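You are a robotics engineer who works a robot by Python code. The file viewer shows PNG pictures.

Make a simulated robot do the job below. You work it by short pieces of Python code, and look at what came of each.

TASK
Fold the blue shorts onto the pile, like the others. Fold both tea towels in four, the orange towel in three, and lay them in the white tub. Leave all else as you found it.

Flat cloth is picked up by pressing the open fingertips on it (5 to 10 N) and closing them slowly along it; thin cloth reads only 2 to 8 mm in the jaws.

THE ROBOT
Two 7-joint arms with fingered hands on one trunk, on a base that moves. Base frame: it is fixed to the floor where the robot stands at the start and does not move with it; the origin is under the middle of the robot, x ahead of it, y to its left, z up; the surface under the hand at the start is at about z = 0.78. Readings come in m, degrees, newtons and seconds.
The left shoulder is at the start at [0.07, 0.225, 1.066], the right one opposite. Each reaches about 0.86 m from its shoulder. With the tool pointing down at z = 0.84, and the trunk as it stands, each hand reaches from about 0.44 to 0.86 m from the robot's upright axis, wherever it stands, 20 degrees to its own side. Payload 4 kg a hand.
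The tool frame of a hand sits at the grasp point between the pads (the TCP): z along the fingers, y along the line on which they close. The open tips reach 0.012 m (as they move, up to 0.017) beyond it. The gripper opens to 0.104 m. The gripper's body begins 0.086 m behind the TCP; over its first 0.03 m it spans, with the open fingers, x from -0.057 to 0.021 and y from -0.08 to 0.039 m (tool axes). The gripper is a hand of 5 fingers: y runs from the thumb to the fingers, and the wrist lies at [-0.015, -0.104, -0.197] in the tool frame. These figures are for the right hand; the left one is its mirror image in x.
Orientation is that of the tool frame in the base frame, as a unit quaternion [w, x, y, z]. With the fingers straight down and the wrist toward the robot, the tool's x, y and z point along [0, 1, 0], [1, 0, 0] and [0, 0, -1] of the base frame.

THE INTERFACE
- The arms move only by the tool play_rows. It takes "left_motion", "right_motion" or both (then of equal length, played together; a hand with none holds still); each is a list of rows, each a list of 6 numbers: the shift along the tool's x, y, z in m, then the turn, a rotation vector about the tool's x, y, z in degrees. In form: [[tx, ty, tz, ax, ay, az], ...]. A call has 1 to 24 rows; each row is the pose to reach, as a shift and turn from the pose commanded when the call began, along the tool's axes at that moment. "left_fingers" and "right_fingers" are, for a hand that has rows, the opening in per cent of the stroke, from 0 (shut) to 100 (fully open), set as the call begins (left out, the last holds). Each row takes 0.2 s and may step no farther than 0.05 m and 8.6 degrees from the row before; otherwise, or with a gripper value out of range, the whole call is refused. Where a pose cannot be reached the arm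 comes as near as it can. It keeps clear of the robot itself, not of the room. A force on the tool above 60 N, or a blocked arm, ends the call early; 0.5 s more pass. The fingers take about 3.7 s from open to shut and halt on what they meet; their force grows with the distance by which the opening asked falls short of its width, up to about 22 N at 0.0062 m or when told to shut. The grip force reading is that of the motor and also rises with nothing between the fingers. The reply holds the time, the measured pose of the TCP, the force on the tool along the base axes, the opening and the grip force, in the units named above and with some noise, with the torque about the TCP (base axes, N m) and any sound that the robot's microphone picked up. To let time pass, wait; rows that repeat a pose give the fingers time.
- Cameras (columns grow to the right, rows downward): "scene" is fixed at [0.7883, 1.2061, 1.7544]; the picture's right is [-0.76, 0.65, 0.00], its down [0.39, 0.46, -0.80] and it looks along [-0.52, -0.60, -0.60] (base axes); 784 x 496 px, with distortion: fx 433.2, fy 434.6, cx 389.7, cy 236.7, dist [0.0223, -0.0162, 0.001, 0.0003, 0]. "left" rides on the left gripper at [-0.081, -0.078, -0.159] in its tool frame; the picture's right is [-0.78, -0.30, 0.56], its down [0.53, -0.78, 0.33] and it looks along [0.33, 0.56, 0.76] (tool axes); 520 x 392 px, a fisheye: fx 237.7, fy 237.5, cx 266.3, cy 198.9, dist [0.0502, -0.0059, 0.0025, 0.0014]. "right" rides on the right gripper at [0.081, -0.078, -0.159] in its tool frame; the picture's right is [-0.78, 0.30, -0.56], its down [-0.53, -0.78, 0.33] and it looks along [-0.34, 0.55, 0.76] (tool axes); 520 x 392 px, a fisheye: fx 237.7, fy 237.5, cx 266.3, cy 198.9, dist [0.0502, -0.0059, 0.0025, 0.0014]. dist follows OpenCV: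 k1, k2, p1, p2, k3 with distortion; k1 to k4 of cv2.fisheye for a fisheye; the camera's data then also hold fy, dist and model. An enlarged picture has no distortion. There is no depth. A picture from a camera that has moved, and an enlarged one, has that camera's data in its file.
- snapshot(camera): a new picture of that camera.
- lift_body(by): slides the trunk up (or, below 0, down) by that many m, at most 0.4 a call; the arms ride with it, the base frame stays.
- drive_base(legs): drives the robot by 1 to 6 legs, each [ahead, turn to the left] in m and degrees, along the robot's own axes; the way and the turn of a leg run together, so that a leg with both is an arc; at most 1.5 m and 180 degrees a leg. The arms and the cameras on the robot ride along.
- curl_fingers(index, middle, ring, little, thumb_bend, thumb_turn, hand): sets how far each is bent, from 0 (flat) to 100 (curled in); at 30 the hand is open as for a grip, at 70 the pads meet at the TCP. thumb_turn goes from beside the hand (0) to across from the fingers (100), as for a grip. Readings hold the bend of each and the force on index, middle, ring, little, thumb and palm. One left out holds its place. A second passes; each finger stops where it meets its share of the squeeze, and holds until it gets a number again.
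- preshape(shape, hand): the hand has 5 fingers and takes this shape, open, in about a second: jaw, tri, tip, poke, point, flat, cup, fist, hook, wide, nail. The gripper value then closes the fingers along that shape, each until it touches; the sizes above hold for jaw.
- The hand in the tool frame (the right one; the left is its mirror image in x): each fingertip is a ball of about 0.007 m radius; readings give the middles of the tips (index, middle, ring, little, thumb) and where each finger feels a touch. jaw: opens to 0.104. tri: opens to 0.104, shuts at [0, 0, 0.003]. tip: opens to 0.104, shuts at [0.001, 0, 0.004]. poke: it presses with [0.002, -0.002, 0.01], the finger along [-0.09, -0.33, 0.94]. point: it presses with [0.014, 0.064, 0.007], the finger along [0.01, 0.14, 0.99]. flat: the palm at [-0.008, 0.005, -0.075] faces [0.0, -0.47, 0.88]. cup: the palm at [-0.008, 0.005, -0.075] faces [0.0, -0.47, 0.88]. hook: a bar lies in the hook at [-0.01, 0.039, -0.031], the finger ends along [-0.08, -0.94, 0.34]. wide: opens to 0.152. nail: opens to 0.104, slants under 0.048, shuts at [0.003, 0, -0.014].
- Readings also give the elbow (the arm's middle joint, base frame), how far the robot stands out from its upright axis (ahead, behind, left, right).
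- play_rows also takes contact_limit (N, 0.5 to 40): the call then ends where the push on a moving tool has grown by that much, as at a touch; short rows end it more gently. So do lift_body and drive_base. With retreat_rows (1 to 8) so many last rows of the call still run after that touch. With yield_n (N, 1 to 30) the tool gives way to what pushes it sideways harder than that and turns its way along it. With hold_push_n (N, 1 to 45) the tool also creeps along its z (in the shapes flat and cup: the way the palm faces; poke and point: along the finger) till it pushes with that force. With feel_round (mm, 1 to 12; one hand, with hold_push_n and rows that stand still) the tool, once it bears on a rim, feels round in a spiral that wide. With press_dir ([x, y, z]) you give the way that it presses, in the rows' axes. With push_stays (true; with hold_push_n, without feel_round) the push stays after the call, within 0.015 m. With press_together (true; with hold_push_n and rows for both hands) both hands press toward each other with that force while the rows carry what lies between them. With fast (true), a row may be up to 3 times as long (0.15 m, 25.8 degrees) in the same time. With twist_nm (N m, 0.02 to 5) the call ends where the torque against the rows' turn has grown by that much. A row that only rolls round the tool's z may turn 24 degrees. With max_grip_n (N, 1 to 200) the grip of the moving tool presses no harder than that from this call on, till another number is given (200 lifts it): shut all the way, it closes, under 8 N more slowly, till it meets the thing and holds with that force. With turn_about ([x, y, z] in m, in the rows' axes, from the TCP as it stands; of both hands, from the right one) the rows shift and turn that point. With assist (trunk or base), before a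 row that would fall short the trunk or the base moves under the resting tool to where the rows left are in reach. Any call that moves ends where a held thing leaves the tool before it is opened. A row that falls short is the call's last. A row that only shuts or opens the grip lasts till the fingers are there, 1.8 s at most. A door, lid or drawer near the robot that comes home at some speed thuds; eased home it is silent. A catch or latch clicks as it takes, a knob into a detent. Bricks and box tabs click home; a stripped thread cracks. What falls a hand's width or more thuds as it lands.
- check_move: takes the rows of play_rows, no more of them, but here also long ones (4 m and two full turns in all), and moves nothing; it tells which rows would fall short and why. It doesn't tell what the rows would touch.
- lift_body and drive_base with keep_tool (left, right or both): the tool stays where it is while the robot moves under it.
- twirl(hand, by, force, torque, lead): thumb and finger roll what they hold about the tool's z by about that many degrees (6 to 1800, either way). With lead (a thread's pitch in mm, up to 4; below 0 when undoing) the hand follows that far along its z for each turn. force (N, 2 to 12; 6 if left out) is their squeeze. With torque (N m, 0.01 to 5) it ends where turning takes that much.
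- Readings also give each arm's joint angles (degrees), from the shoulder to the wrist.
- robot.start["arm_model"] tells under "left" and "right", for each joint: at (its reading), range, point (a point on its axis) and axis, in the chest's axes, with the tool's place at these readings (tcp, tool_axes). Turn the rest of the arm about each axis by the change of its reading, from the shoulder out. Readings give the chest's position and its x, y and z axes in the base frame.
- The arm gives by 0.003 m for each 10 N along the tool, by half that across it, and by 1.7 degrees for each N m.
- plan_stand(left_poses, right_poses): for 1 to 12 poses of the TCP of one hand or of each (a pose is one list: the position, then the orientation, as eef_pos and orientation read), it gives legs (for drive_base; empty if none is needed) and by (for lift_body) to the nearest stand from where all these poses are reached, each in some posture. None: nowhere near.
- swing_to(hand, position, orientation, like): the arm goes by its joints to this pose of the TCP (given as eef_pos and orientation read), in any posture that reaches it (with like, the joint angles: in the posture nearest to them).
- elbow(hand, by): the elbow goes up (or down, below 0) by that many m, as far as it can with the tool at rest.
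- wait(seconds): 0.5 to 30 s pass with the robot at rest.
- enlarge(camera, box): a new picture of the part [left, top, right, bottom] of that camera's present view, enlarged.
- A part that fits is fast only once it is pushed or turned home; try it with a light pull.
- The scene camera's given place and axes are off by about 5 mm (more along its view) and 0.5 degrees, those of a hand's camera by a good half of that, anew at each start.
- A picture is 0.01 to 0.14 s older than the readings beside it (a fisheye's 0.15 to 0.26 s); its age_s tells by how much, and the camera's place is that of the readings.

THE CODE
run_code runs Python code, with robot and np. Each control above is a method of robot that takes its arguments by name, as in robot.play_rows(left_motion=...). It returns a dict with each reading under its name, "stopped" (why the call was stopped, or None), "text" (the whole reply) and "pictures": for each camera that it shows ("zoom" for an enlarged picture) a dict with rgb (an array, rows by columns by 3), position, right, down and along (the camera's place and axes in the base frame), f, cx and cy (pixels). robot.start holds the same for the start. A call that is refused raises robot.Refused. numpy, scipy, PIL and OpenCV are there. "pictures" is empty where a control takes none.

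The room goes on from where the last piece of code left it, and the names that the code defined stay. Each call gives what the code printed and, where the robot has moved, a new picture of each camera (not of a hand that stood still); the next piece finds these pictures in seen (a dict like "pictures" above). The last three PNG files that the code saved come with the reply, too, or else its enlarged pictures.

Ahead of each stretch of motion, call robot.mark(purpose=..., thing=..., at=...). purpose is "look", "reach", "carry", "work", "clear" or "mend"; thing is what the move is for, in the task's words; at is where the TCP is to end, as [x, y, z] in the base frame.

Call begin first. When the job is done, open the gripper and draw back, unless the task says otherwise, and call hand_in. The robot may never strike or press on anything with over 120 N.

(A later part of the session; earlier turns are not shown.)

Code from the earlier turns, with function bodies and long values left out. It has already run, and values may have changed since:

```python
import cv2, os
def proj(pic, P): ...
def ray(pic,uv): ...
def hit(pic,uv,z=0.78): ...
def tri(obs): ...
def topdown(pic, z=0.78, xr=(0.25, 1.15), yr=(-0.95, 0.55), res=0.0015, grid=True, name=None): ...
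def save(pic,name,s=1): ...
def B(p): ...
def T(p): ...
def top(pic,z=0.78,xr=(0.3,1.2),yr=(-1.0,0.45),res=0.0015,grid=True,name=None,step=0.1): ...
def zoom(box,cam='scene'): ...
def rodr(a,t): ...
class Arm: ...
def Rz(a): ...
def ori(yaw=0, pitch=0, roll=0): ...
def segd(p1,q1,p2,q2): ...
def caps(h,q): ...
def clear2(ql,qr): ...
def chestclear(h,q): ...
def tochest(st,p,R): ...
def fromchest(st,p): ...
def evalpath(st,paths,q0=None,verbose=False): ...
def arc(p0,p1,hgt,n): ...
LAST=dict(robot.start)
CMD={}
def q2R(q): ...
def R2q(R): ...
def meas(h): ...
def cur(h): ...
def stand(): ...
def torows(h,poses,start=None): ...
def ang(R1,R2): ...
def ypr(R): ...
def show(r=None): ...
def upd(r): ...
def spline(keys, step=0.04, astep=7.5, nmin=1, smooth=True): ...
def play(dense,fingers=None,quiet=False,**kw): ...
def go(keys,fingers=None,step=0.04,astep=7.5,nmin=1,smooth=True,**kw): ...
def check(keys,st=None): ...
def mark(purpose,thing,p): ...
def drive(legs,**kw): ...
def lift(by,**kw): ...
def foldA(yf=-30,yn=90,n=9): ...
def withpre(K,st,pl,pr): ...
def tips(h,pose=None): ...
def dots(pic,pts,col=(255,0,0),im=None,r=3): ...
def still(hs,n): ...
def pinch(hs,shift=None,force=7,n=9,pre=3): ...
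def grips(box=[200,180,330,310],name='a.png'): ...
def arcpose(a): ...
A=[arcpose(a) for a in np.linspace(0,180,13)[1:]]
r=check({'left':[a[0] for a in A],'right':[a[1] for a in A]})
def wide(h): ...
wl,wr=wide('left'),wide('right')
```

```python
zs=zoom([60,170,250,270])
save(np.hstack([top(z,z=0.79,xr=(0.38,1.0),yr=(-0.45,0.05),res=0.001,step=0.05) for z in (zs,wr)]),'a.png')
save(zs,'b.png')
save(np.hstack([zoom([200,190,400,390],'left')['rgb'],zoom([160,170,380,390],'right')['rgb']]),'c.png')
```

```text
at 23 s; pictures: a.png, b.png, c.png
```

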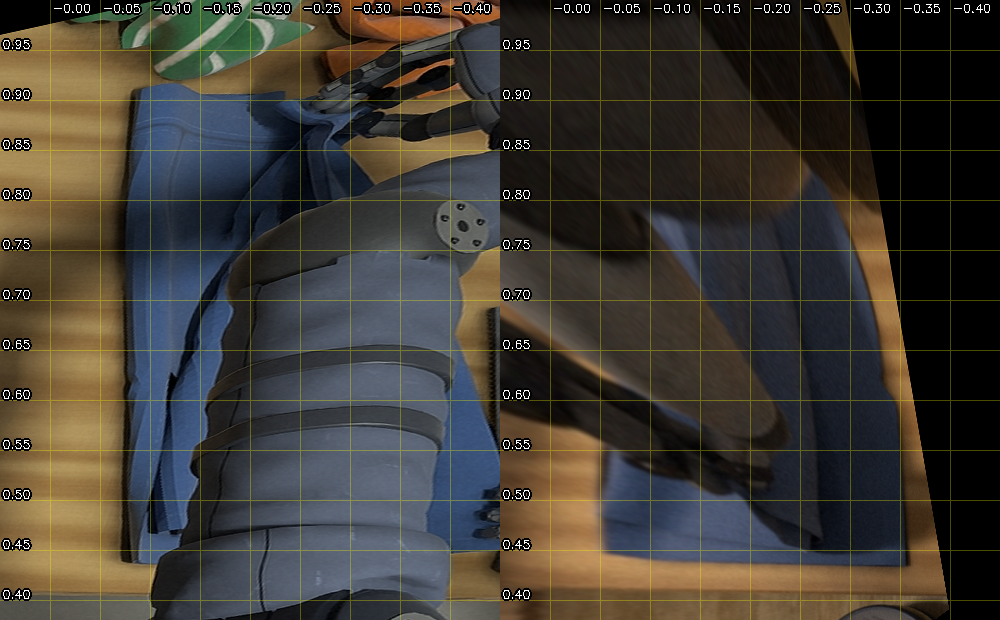

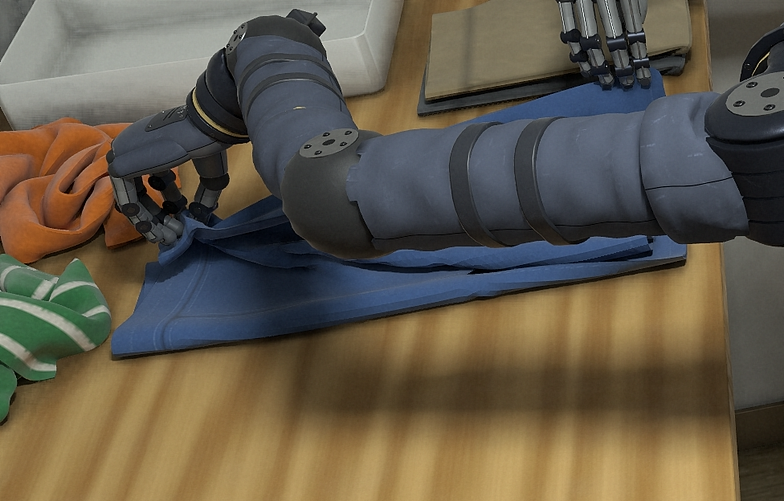

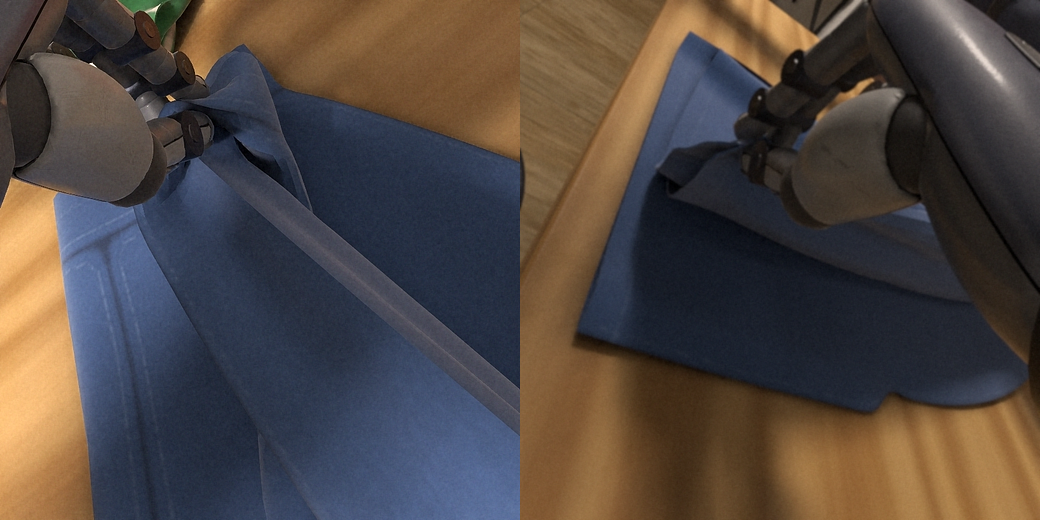

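```python
pl=np.array([0.868,-0.218,0.814]); pr=np.array([0.458,-0.312,0.816])
go({'left':[(pl,A[-1][0][1])],'right':[(pr,A[-1][1][1])]},step=0.015,quiet=True)
mark('clear','blue shorts',(0.46,-0.37,0.90))
play(still(('left','right'),4),fingers={'left':40,'right':40},quiet=True)
go({'left':[(pl+[0.004,-0.01,0.04],A[-1][0][1]),((0.80,-0.12,0.95),ori(-17,5))],
    'right':[(pr+[0,-0.03,0.03],A[-1][1][1]),((0.48,-0.37,0.93),ori(70,20))]},step=0.025)
zs=zoom([60,170,250,270]); save(zs,'b.png')
wl,wr=zoom([220,130,500,392],'left'),wide('right')
save(np.hstack([wl['rgb'],wr['rgb']]),'a.png')
```

```text
left p [ 0.802  -0.1196  0.9444] ypr [-16.7   4.9   0.2] F [ 1.9 -0.5  2.9] w 0.0415 gf 0.0 ff [0.1, 0.0, 0.0, 0.0, 0.0, 0.1] q [92, 22, -82, 86, 52, -83, 68] elb [0.65 0.23 1.08]
right p [ 0.4798 -0.3701  0.9271] ypr [70.  20.1  0.1] F [-0.4 -0.5  0.7] w 0.0422 gf 0.1 ff [0.0, 0.0, 0.0, 0.0, 0.0, 0.1] q [51, 70, -40, 95, 133, -85, -70] elb [ 0.14 -0.49  1.01]
stand [  0.17    0.069 -21.659   1.071] t 28.8
at 29 s; pictures: scene, right, left, b.png, a.png
```

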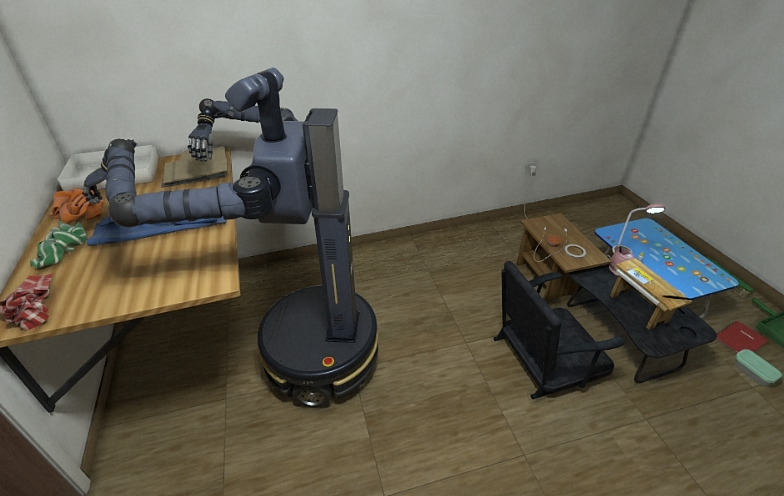

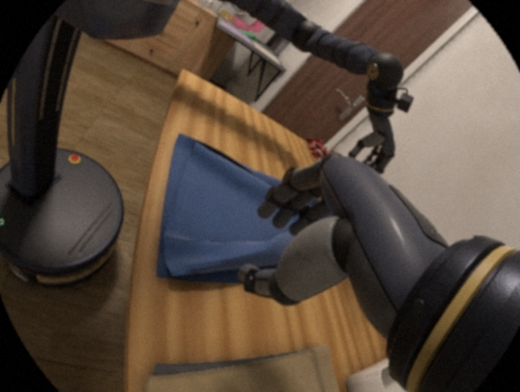

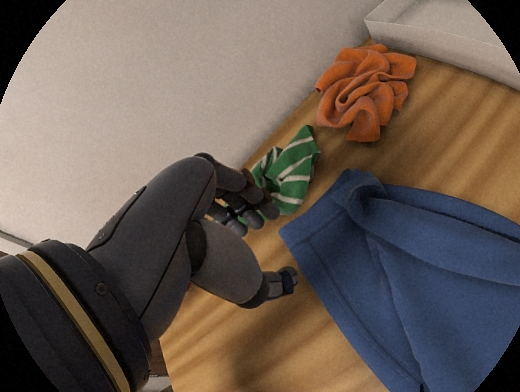

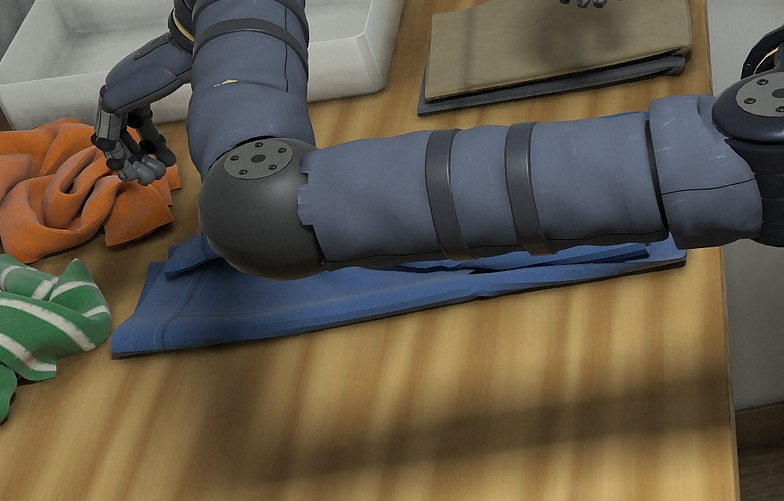

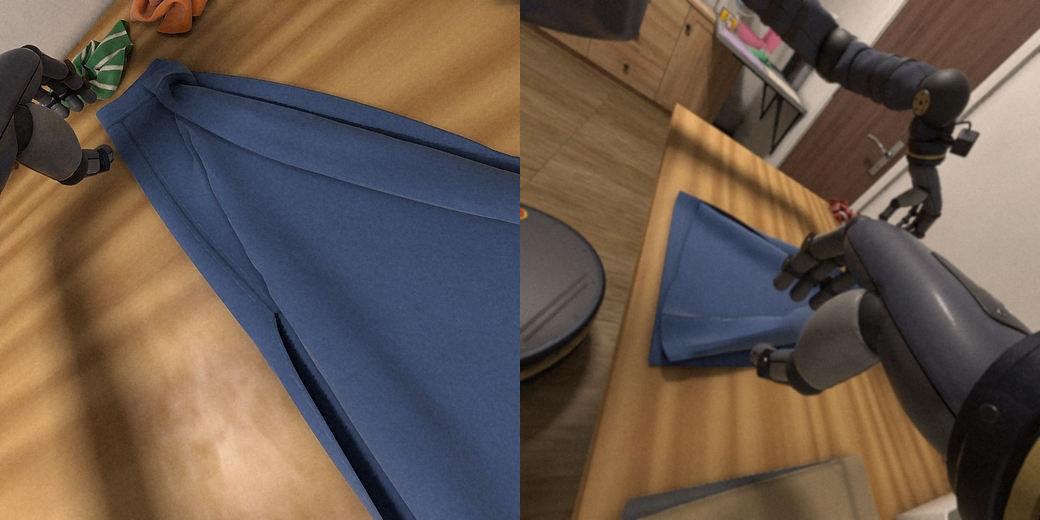

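```python
wl2=zoom([300,150,520,392],'left'); wl3=zoom([270,140,430,300],'left'); wr2=zoom([140,120,320,300],'right')
save(np.hstack([top(z,z=0.793,xr=(0.38,1.0),yr=(-0.42,0.0),res=0.001,step=0.05) for z in (wl,wl2,wr2)]),'a.png')
save(np.hstack([wl3['rgb'],wr2['rgb']]),'b.png')
save(wl2,'c.png',1.5)
```

```text
at 29 s; pictures: a.png, b.png, c.png
```

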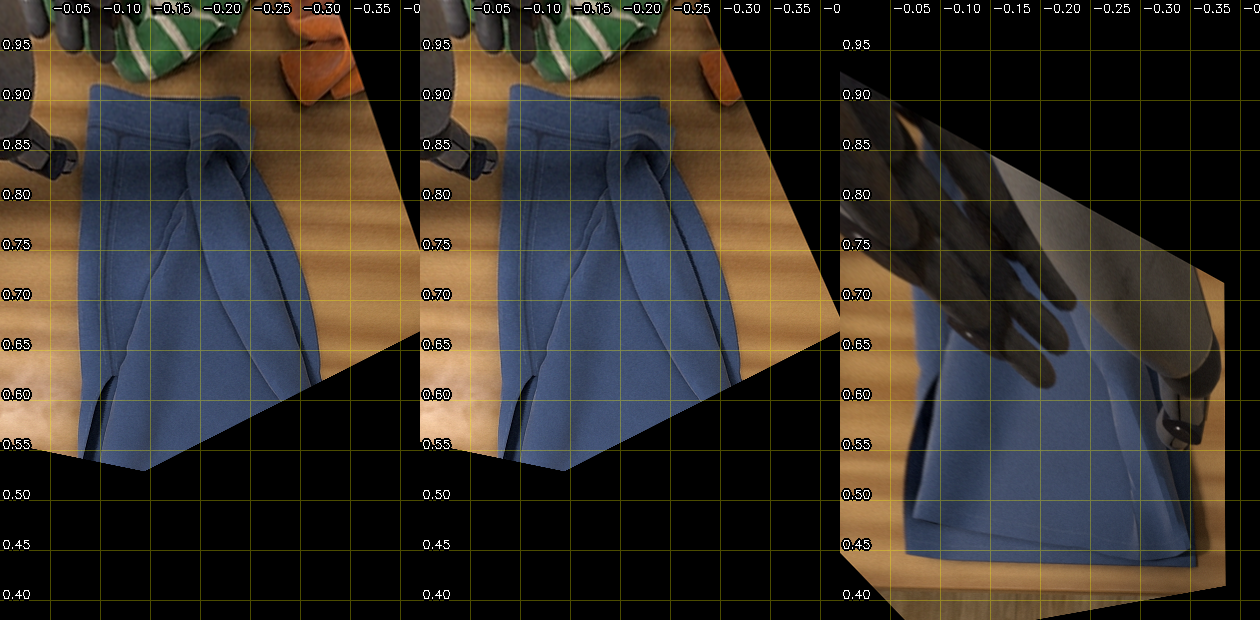

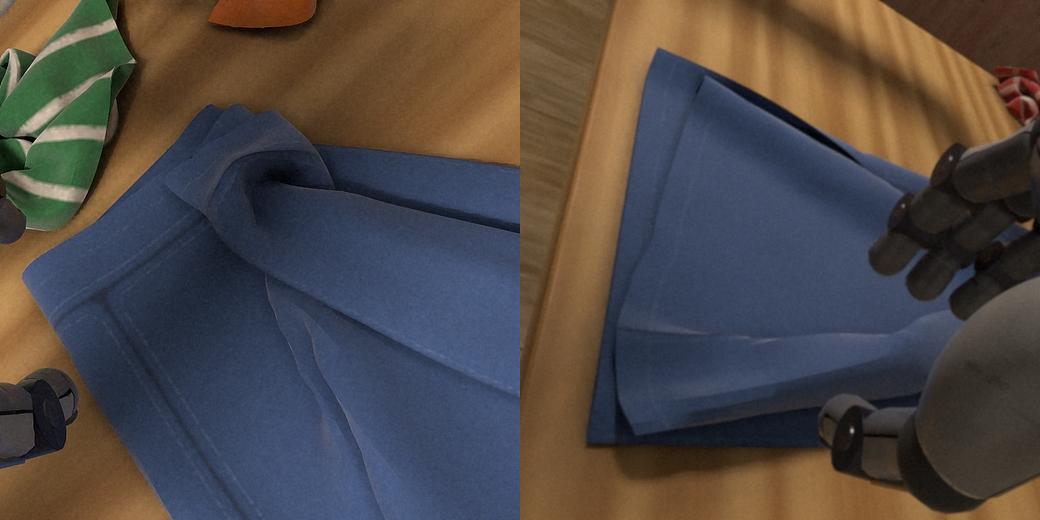

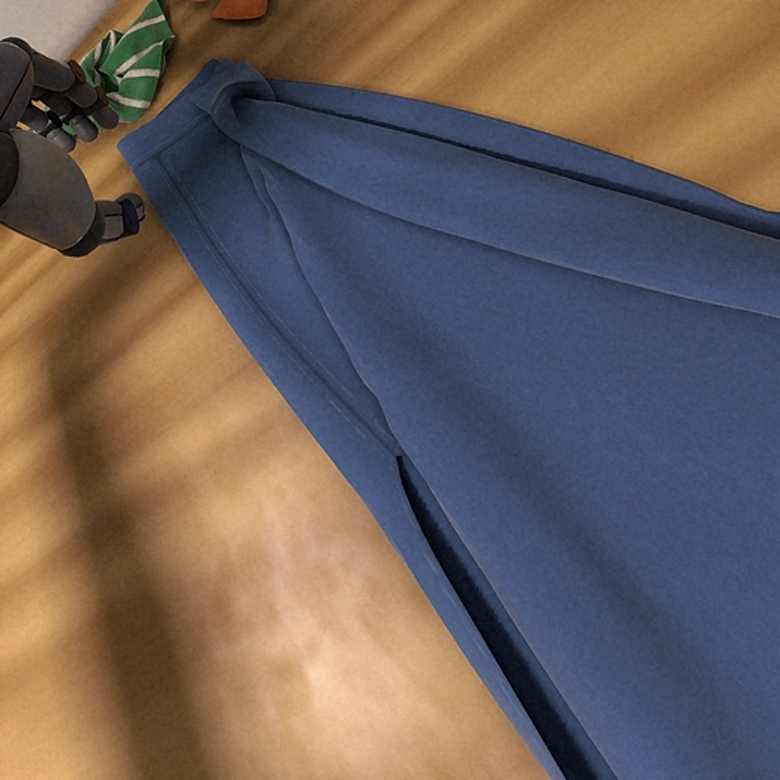

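```python
def hangpath(ytop=-0.12,yl=-80,ptop=30,H=0.36,yend=0.17):
    L=[((0.885,-0.11,0.86),ori(yl,7)),((0.885,-0.11,0.797),ori(yl,7)),((0.885,-0.10,0.95),ori(yl,15)),((0.88,ytop,0.78+H),ori(yl,ptop)),((0.88,ytop+0.15,0.78+H-0.1),ori(yl,ptop)),((0.88,yend,0.81),ori(yl,20))]
    R=[((0.505,-0.10,0.86),ori(90,-5)),((0.505,-0.10,0.797),ori(90,-5)),((0.505,-0.10,0.95),ori(90,5)),((0.50,ytop,0.78+H),ori(90,20)),((0.50,ytop+0.15,0.78+H-0.1),ori(90,10)),((0.50,yend,0.81),ori(90,0))]
    return {'left':L,'right':R}
for kw in [dict(),dict(ytop=-0.08),dict(yl=-90,ytop=-0.08,ptop=35),dict(yl=-65,ytop=-0.12)]:
    print(kw); check(hangpath(**kw))
```

```text
{}
every row is in reach : 
{'ytop': -0.08}
every row is in reach : 
{'yl': -90, 'ytop': -0.08, 'ptop': 35}
every row is in reach : 
{'yl': -65, 'ytop': -0.12}
every row is in reach :
at 29 s; pictures: scene
```

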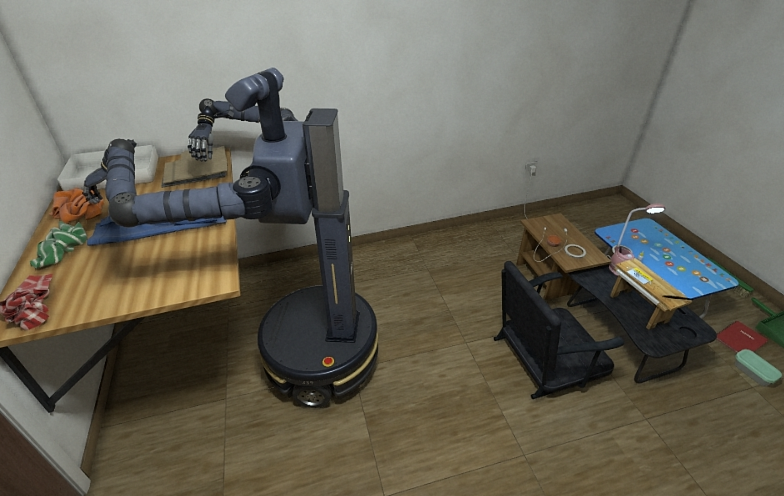

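```python
pL=np.array([0.878,-0.110,0.828]); RL=ori(-88,7)
pR=np.array([0.507,-0.100,0.828]); RR=ori(90,-5)
mark('mend','blue shorts',pR)
go({'left':[(pL+[-0.02,0,0.05],ori(-70,7)),(pL,RL)],'right':[(pR+[0,-0.05,0.05],ori(88,0)),(pR,RR)]},fingers={'left':52,'right':56},step=0.04)
def tipview(hs=('left','right'),z=0.79,box=[190,150,370,330],name='a.png'):
    ims=[];zz={}
    for h in hs:
        zp=zoom(box,h); t=tips(h)[[0,1,2,4]]; g=t.copy(); g[:,2]=z
        ims.append(dots(zp,g,(255,255,0),dots(zp,t))); zz[h]=zp
    save(np.hstack(ims),name); return zz
zz=tipview(z=0.793)
save(zoom([60,170,250,270]),'b.png')
```

```text
left p [ 0.8792 -0.1095  0.8212] ypr [-87.9   6.6  -0.4] F [-0.2 -1.7  0.4] w 0.0534 gf 0.0 ff [0.0, 0.0, 0.0, 0.1, 0.0, 0.1] q [77, 15, -66, 35, 102, -64, -57] elb [0.64 0.2  1.01]
right p [ 0.5073 -0.1003  0.8256] ypr [90.1 -4.6  0.1] F [-0.7 -0.8  0.9] w 0.0561 gf 0.1 ff [0.0, 0.1, 0.1, 0.0, 0.0, 0.0] q [62, 33, -65, 116, 92, -81, -35] elb [ 0.33 -0.42  0.94]
stand [  0.17    0.069 -21.659   1.071] t 31.6
at 32 s; pictures: scene, right, left, a.png, b.png
```

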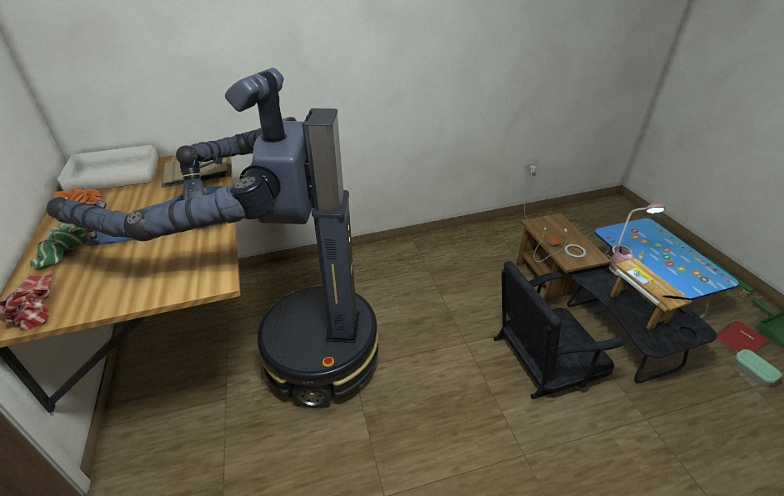

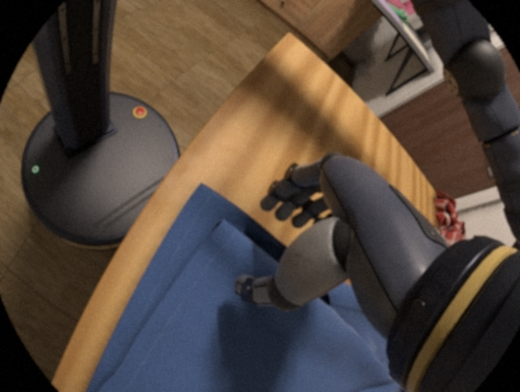

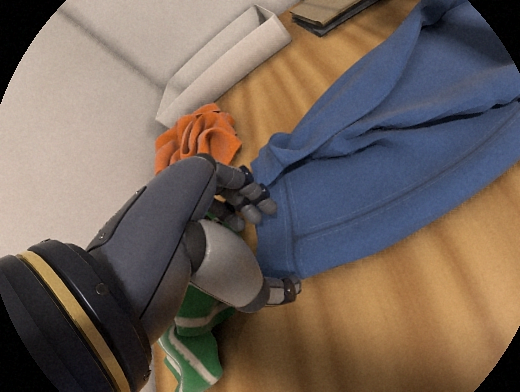

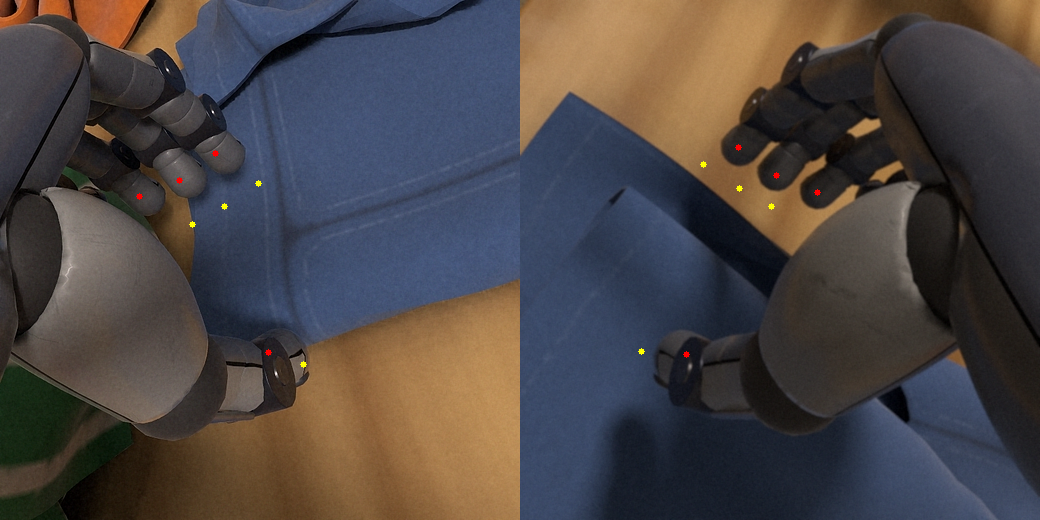

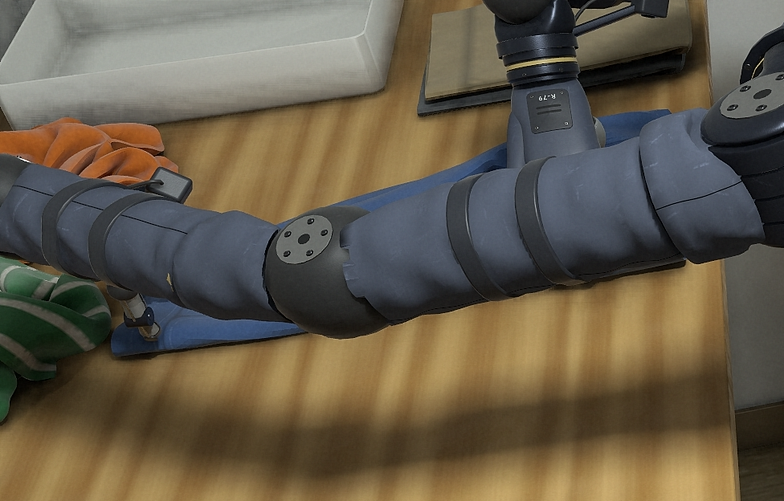

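```python
P,e=tri([(zz['left'],(288,235)),(wl3,(100,298))]); print('seam junction',T(P),e)
P,e=tri([(zz['right'],(570-520,93)),(wr2,(659-520,47))]); print('lower hem inner',T(P),e)
P,e=tri([(zz['right'],(626-520,186)),(wr2,(705-520,76))]); print('upper hem inner',T(P),e)
for z in(0.785,0.79,0.795): print(T(hit(zz['left'],(310,345),z)),T(hit(zz['right'],(720-520,203),z)))
r=upd(robot.snapshot(camera='left')); show()
```

```text
seam junction [ 0.8679 -0.1186  0.7907] [np.float64(0.001668536154374327), np.float64(0.0016685361543739652)]
lower hem inner [ 0.4444 -0.0729  0.7984] [np.float64(0.001310076462787153), np.float64(0.0013100764627873426)]
upper hem inner [ 0.4751 -0.0944  0.8063] [np.float64(0.001315672546916353), np.float64(0.0013156725469163327)]
[ 0.8766 -0.0824  0.785 ] [ 0.5172 -0.0713  0.785 ]
[ 0.8744 -0.0806  0.79  ] [ 0.515  -0.0736  0.79  ]
[ 0.8723 -0.0789  0.795 ] [ 0.5129 -0.0759  0.795 ]
left p [ 0.8792 -0.1095  0.8212] ypr [-87.9   6.6  -0.4] F [-0.2 -1.7  0.4] w 0.0534 gf 0.0 ff [0.0, 0.0, 0.0, 0.1, 0.0, 0.1] q [77, 15, -66, 35, 102, -64, -57] elb [0.64 0.2  1.01]
right p [ 0.5073 -0.1003  0.8256] ypr [90.1 -4.6  0.1] F [-0.7 -0.8  0.9] w 0.0561 gf 0.1 ff [0.0, 0.1, 0.1, 0.0, 0.0, 0.0] q [62, 33, -65, 116, 92, -81, -35] elb [ 0.33 -0.42  0.94]
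stand [  0.17    0.069 -21.659   1.071] t 31.6
at 32 s; pictures: none, as the robot has not moved
```

```python
CMD.clear()
pL=np.array([0.872,-0.116,0.7958]); RL=ori(-88,6)
pR=np.array([0.510,-0.0975,0.794]); RR=ori(90,-5)
mark('mend','blue shorts',pR)
go({'left':[(pL+[0,0,0.018],RL),(pL,RL)],'right':[(pR+[0,0,0.018],RR),(pR,RR)]},fingers={'left':71,'right':58},step=0.007)
n=14
D={'left':[(pL+np.array([0,0.034,0.001])*min(1,(i+1)/13),RL) for i in range(n)],'right':[(pR,RR)]*n}
play(D,fingers={'left':0,'right':0})
print(LAST['left_fingertips'],LAST['right_fingertips'])
grips([190,150,370,330])
```

```text
left p [ 0.8719 -0.116   0.7963] ypr [-87.9   6.2  -0.1] F [0.6 1.  0.6] w 0.0738 gf 0.0 ff [0.0, 0.0, 0.0, 0.0, 0.0, 0.0] q [75, 14, -66, 36, 100, -62, -57] elb [0.63 0.2  0.99]
right p [ 0.51   -0.0974  0.7947] ypr [90.1 -5.1 -0.2] F [-0.6 -0.6  1.6] w 0.0588 gf 0.1 ff [0.7, 1.1, 0.0, 0.0, 0.1, 0.0] q [60, 33, -68, 115, 88, -79, -37] elb [ 0.32 -0.41  0.93]
stand [  0.17    0.069 -21.659   1.071] t 33.0
left p [ 0.8709 -0.0828  0.7985] ypr [-88.    6.3  -0.1] F [ 0.9 -2.2  4. ] w 0.0 gf 21.8 ff [0.1, 0.0, 0.0, 0.0, 0.0, 0.0] q [74, 21, -67, 44, 102, -62, -55] elb [0.64 0.23 0.99]
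right p [ 0.5098 -0.0975  0.7947] ypr [90.1 -5.2 -0.3] F [-0.3 -0.3  1.1] w 0.0 gf 22.3 ff [0.1, 0.0, 0.0, 0.0, 0.0, 0.0] q [60, 33, -68, 115, 88, -79, -37] elb [ 0.32 -0.41  0.93]
stand [  0.169   0.069 -21.659   1.071] t 36.2
[[-0.0075, 0.0019, 0.0041], [0.0135, 0.0032, 0.0032], [0.0267, -0.0001, 0.0007], [0.0422, 0.0023, -0.0118], [0.0003, -0.0102, 0.0038]] [[0.0062, 0.0033, 0.0047], [-0.0113, 0.001, 0.0045], [-0.0279, -0.0002, -0.0004], [-0.0429, 0.0027, -0.0122], [-0.0005, -0.0125, 0.0031]]
at 36 s; pictures: scene, right, left, a.png
```

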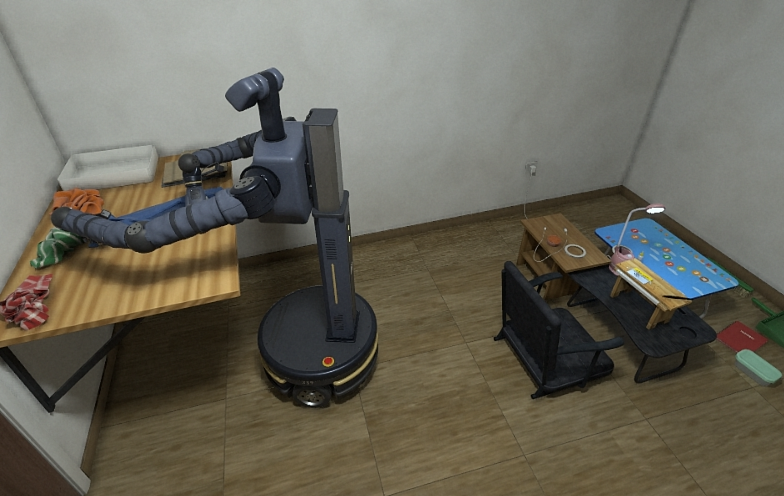

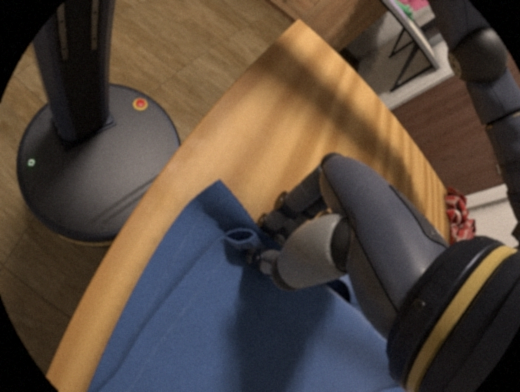

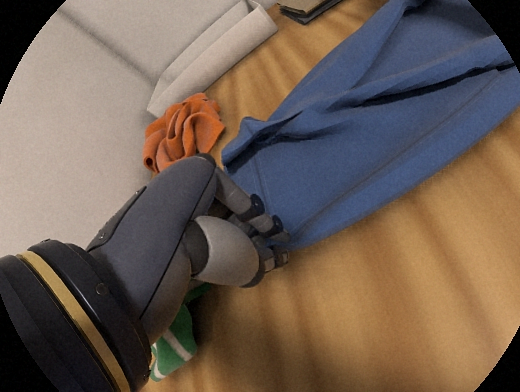

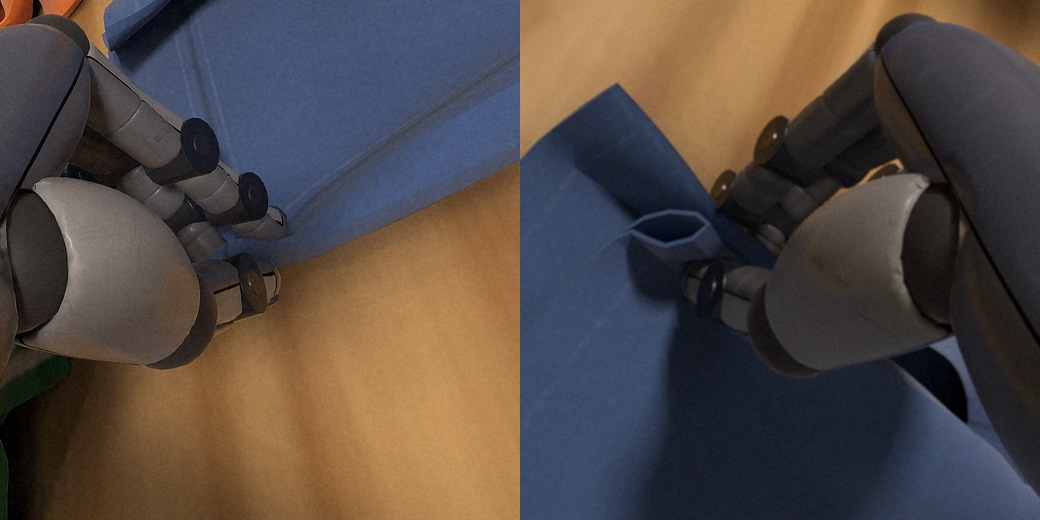

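```python
mark('mend','blue shorts',(0.505,-0.12,1.14))
go({'left':[((0.873,-0.10,0.90),ori(-86,12))],'right':[((0.507,-0.11,0.90),ori(90,2))]},step=0.02)
save(zoom([60,160,250,280]),'b.png')
grips([150,100,400,350])
```

```text
left p [ 0.8726 -0.0997  0.9013] ypr [-85.7  12.1  -0.1] F [-0.8 -0.2 -1.5] w 0.0 gf 21.3 ff [0.0, 0.0, 0.0, 0.0, 0.0, 0.0] q [79, 23, -63, 50, 102, -64, -46] elb [0.65 0.25 1.02]
right p [ 0.5063 -0.1099  0.9005] ypr [90.1  1.5  0.1] F [ 2.1 -0.7 -1.2] w 0.0 gf 22.1 ff [0.1, 0.0, 0.0, 0.0, 0.0, 0.0] q [67, 36, -58, 116, 103, -83, -36] elb [ 0.33 -0.43  0.97]
stand [  0.17    0.069 -21.663   1.072] t 38.4
at 39 s; pictures: scene, right, left, b.png, a.png
```

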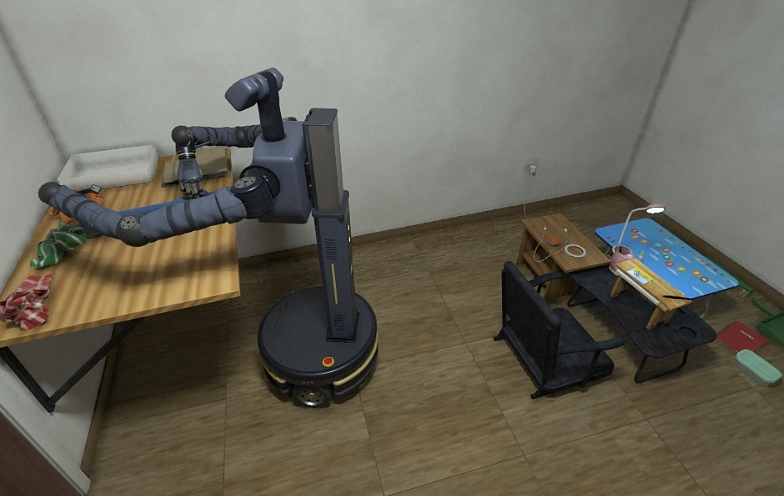

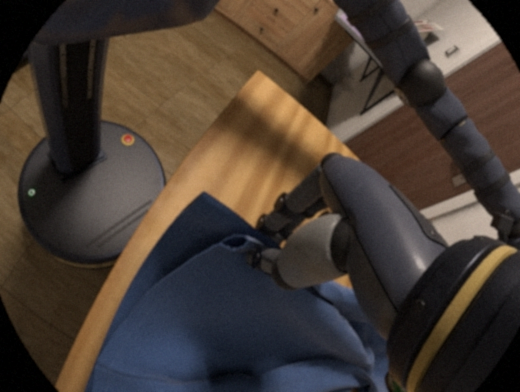

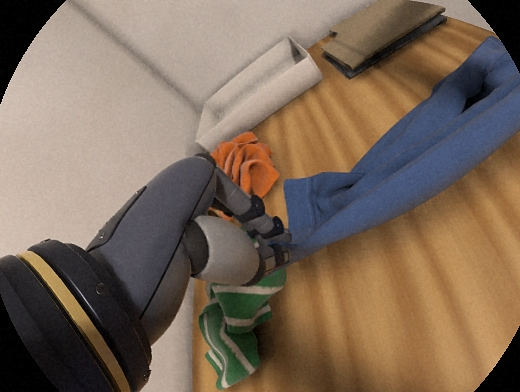

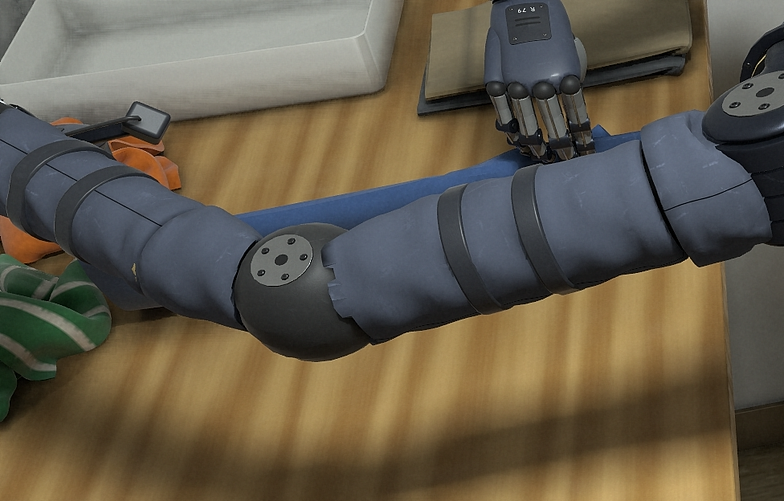

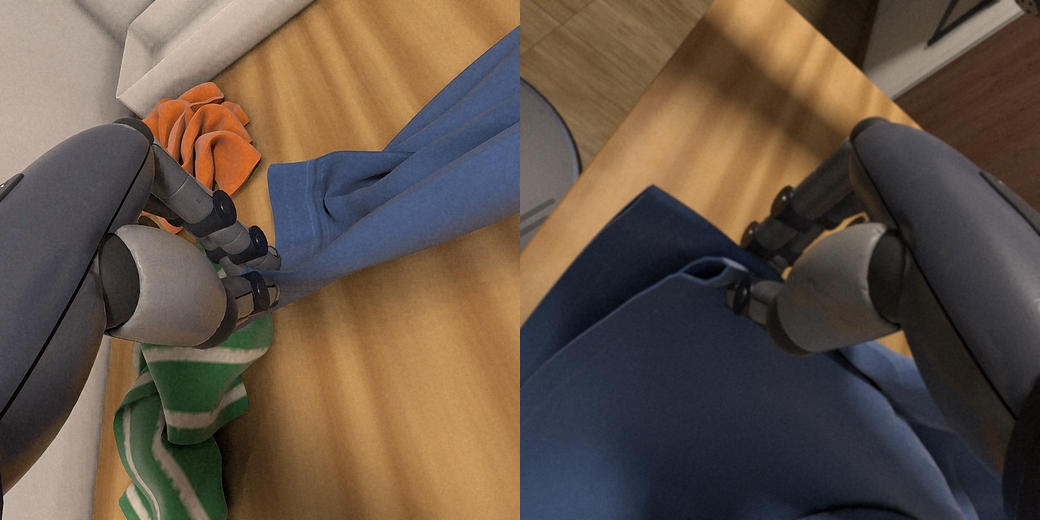

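```python
CMD.clear()
K={'left':[((0.875,-0.12,1.02),ori(-84,22)),((0.873,-0.12,1.135),ori(-82,30))],'right':[((0.502,-0.12,1.02),ori(90,8)),((0.498,-0.12,1.135),ori(90,15))]}
r=check(K)
go(K,step=0.03)
save(zoom([50,100,270,290]),'b.png')
save(np.hstack([zoom([200,100,500,392],'left')['rgb'],zoom([100,120,400,392],'right')['rgb']]),'a.png')
```

```text
every row is in reach : 
left p [ 0.8714 -0.1201  1.1351] ypr [-82.5  29.9   0.3] F [-0.3 -0.  -1.3] w 0.0 gf 22.0 ff [0.0, 0.0, 0.0, 0.1, 0.1, 0.0] q [95, 22, -56, 48, 108, -65, -38] elb [0.65 0.24 1.11]
right p [ 0.498  -0.1204  1.1348] ypr [89.9 15.1 -0.1] F [ 3.5 -0.1 -1.9] w 0.0 gf 22.2 ff [0.0, 0.1, 0.0, 0.1, 0.0, 0.1] q [87, 31, -42, 101, 128, -92, -26] elb [ 0.36 -0.42  1.07]
stand [  0.17    0.069 -21.663   1.07 ] t 43.7
at 44 s; pictures: scene, right, left, b.png, a.png
```

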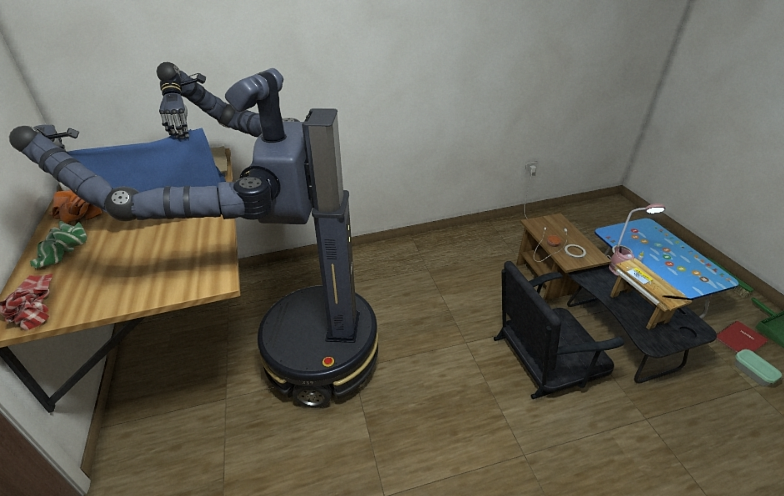

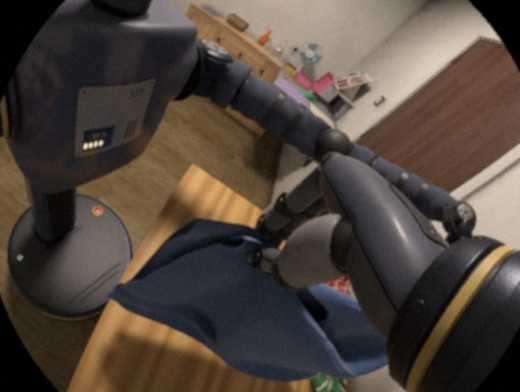

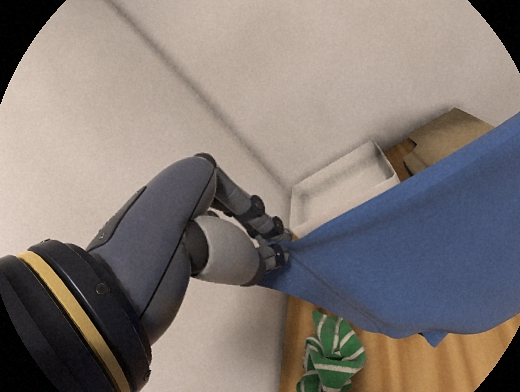

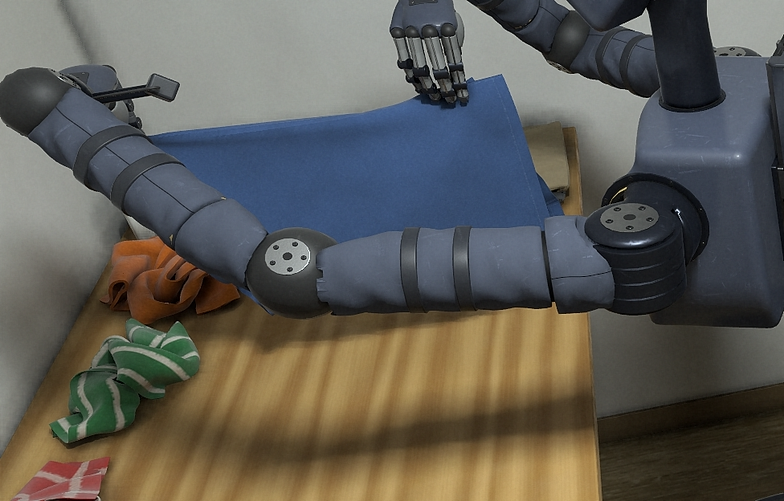

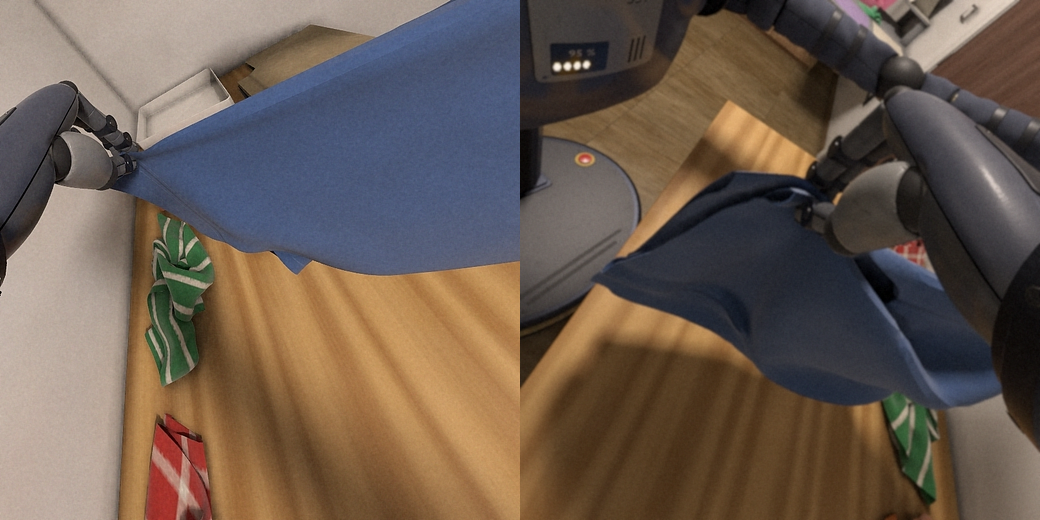

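```python
def side(pic,y=-0.12,xr=(0.35,1.0),zr=(0.76,1.2),res=0.001,step=0.05):
    xs=np.arange(xr[1],xr[0],-res); zs_=np.arange(zr[1],zr[0],-res)
    Z,X=np.meshgrid(zs_,xs,indexing='ij'); P=B(np.stack([X,np.full_like(X,y),Z],-1))
    uv=proj(pic,P).astype(np.float32); im=cv2.remap(np.ascontiguousarray(pic['rgb']),uv[...,0],uv[...,1],cv2.INTER_CUBIC); ov=im.copy(); tx=[]
    for x in np.arange(np.ceil(xr[0]/step)*step,xr[1],step):
        c=int(round((xr[1]-x)/res)); cv2.line(ov,(c,0),(c,im.shape[0]),(255,255,0),1); tx.append(('%.2f'%x,(c+2,12)))
    for z in np.arange(np.ceil(zr[0]/step)*step,zr[1],step):
        r=int(round((zr[1]-z)/res)); cv2.line(ov,(0,r),(im.shape[1],r),(255,255,0),1); tx.append(('%.2f'%z,(2,r-2)))
    im=cv2.addWeighted(im,0.7,ov,0.3,0)
    for t,p in tx: cv2.putText(im,t,p,0,0.4,(0,0,0),3); cv2.putText(im,t,p,0,0.4,(255,255,255),1)
    return im
hl=zoom([240,230,480,392],'left'); hs_=zoom([50,100,270,290]); hr=zoom([90,180,400,392],'right')
save(np.hstack([side(hl),side(hs_)]),'a.png'); save(np.hstack([hl['rgb'],hr['rgb']]),'b.png'); save(side(hr),'c.png')
```

```text
at 47 s; pictures: a.png, b.png, c.png
```

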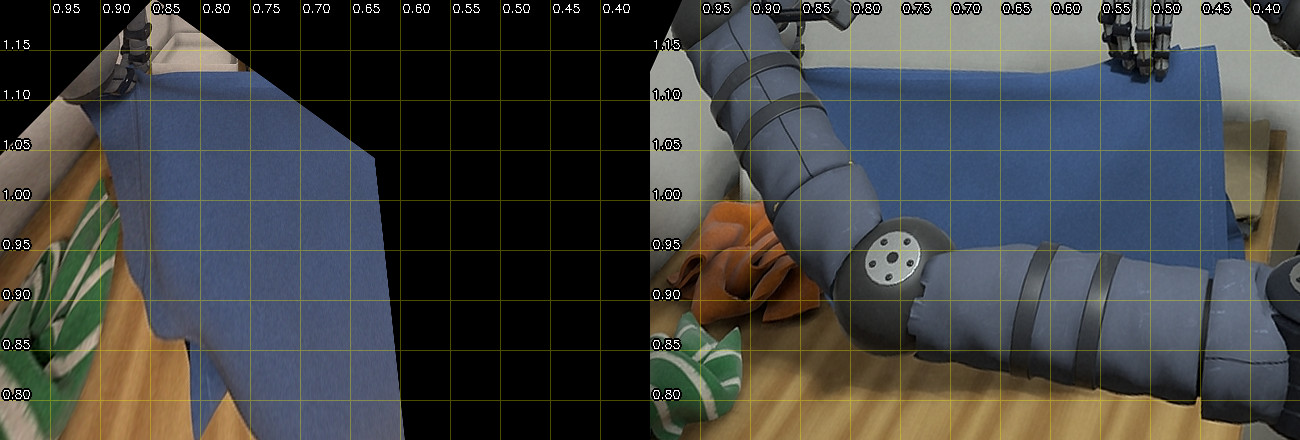

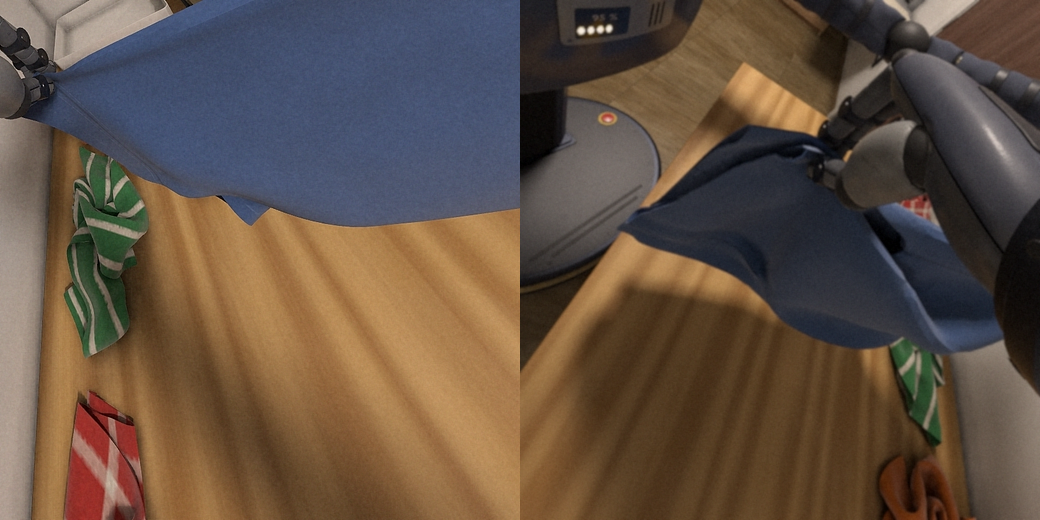

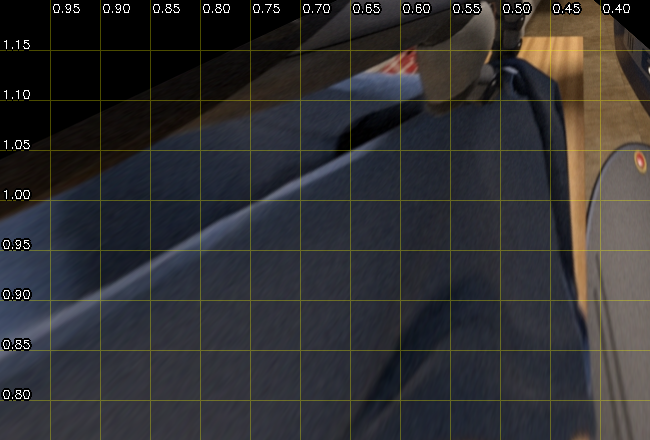

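```python
CMD.clear()
K={'left':[((0.875,-0.11,1.085),ori(-82,28)),((0.878,0.04,0.945),ori(-85,18)),((0.88,0.16,0.835),ori(-88,10)),((0.88,0.195,0.803),ori(-88,8))],
   'right':[((0.502,-0.11,1.085),ori(90,13)),((0.505,0.04,0.945),ori(90,4)),((0.507,0.155,0.835),ori(90,-3)),((0.507,0.185,0.803),ori(90,-5))]}
r=check(K)
if 'every row is in reach' in r:
    mark('mend','blue shorts',K['right'][-1][0])
    go(K,step=0.025)
    save(zoom([40,190,260,320]),'b.png')
    dl=zoom([220,20,500,300],'left'); dr=zoom([100,150,400,392],'right')
    save(np.hstack([dl['rgb'],dr['rgb']]),'a.png')
```

```text
every row is in reach : 
left p [0.8787 0.1942 0.8007] ypr [-87.6   8.4  -0.3] F [ 0.7 -1.4  0.2] w 0.0 gf 21.7 ff [0.0, 0.0, 0.0, 0.1, 0.0, 0.0] q [63, 53, -56, 56, 113, -75, -73] elb [0.59 0.42 0.98]
right p [0.5076 0.1856 0.8032] ypr [90.1 -4.9  0.1] F [ 0.9 -0.4  0.5] w 0.0 gf 21.6 ff [0.0, 0.0, 0.1, 0.0, 0.0, 0.1] q [75, -10, -89, 96, 80, -63, -7] elb [ 0.47 -0.21  0.99]
stand [  0.17    0.069 -21.659   1.07 ] t 51.2
at 52 s; pictures: scene, right, left, b.png, a.png
```

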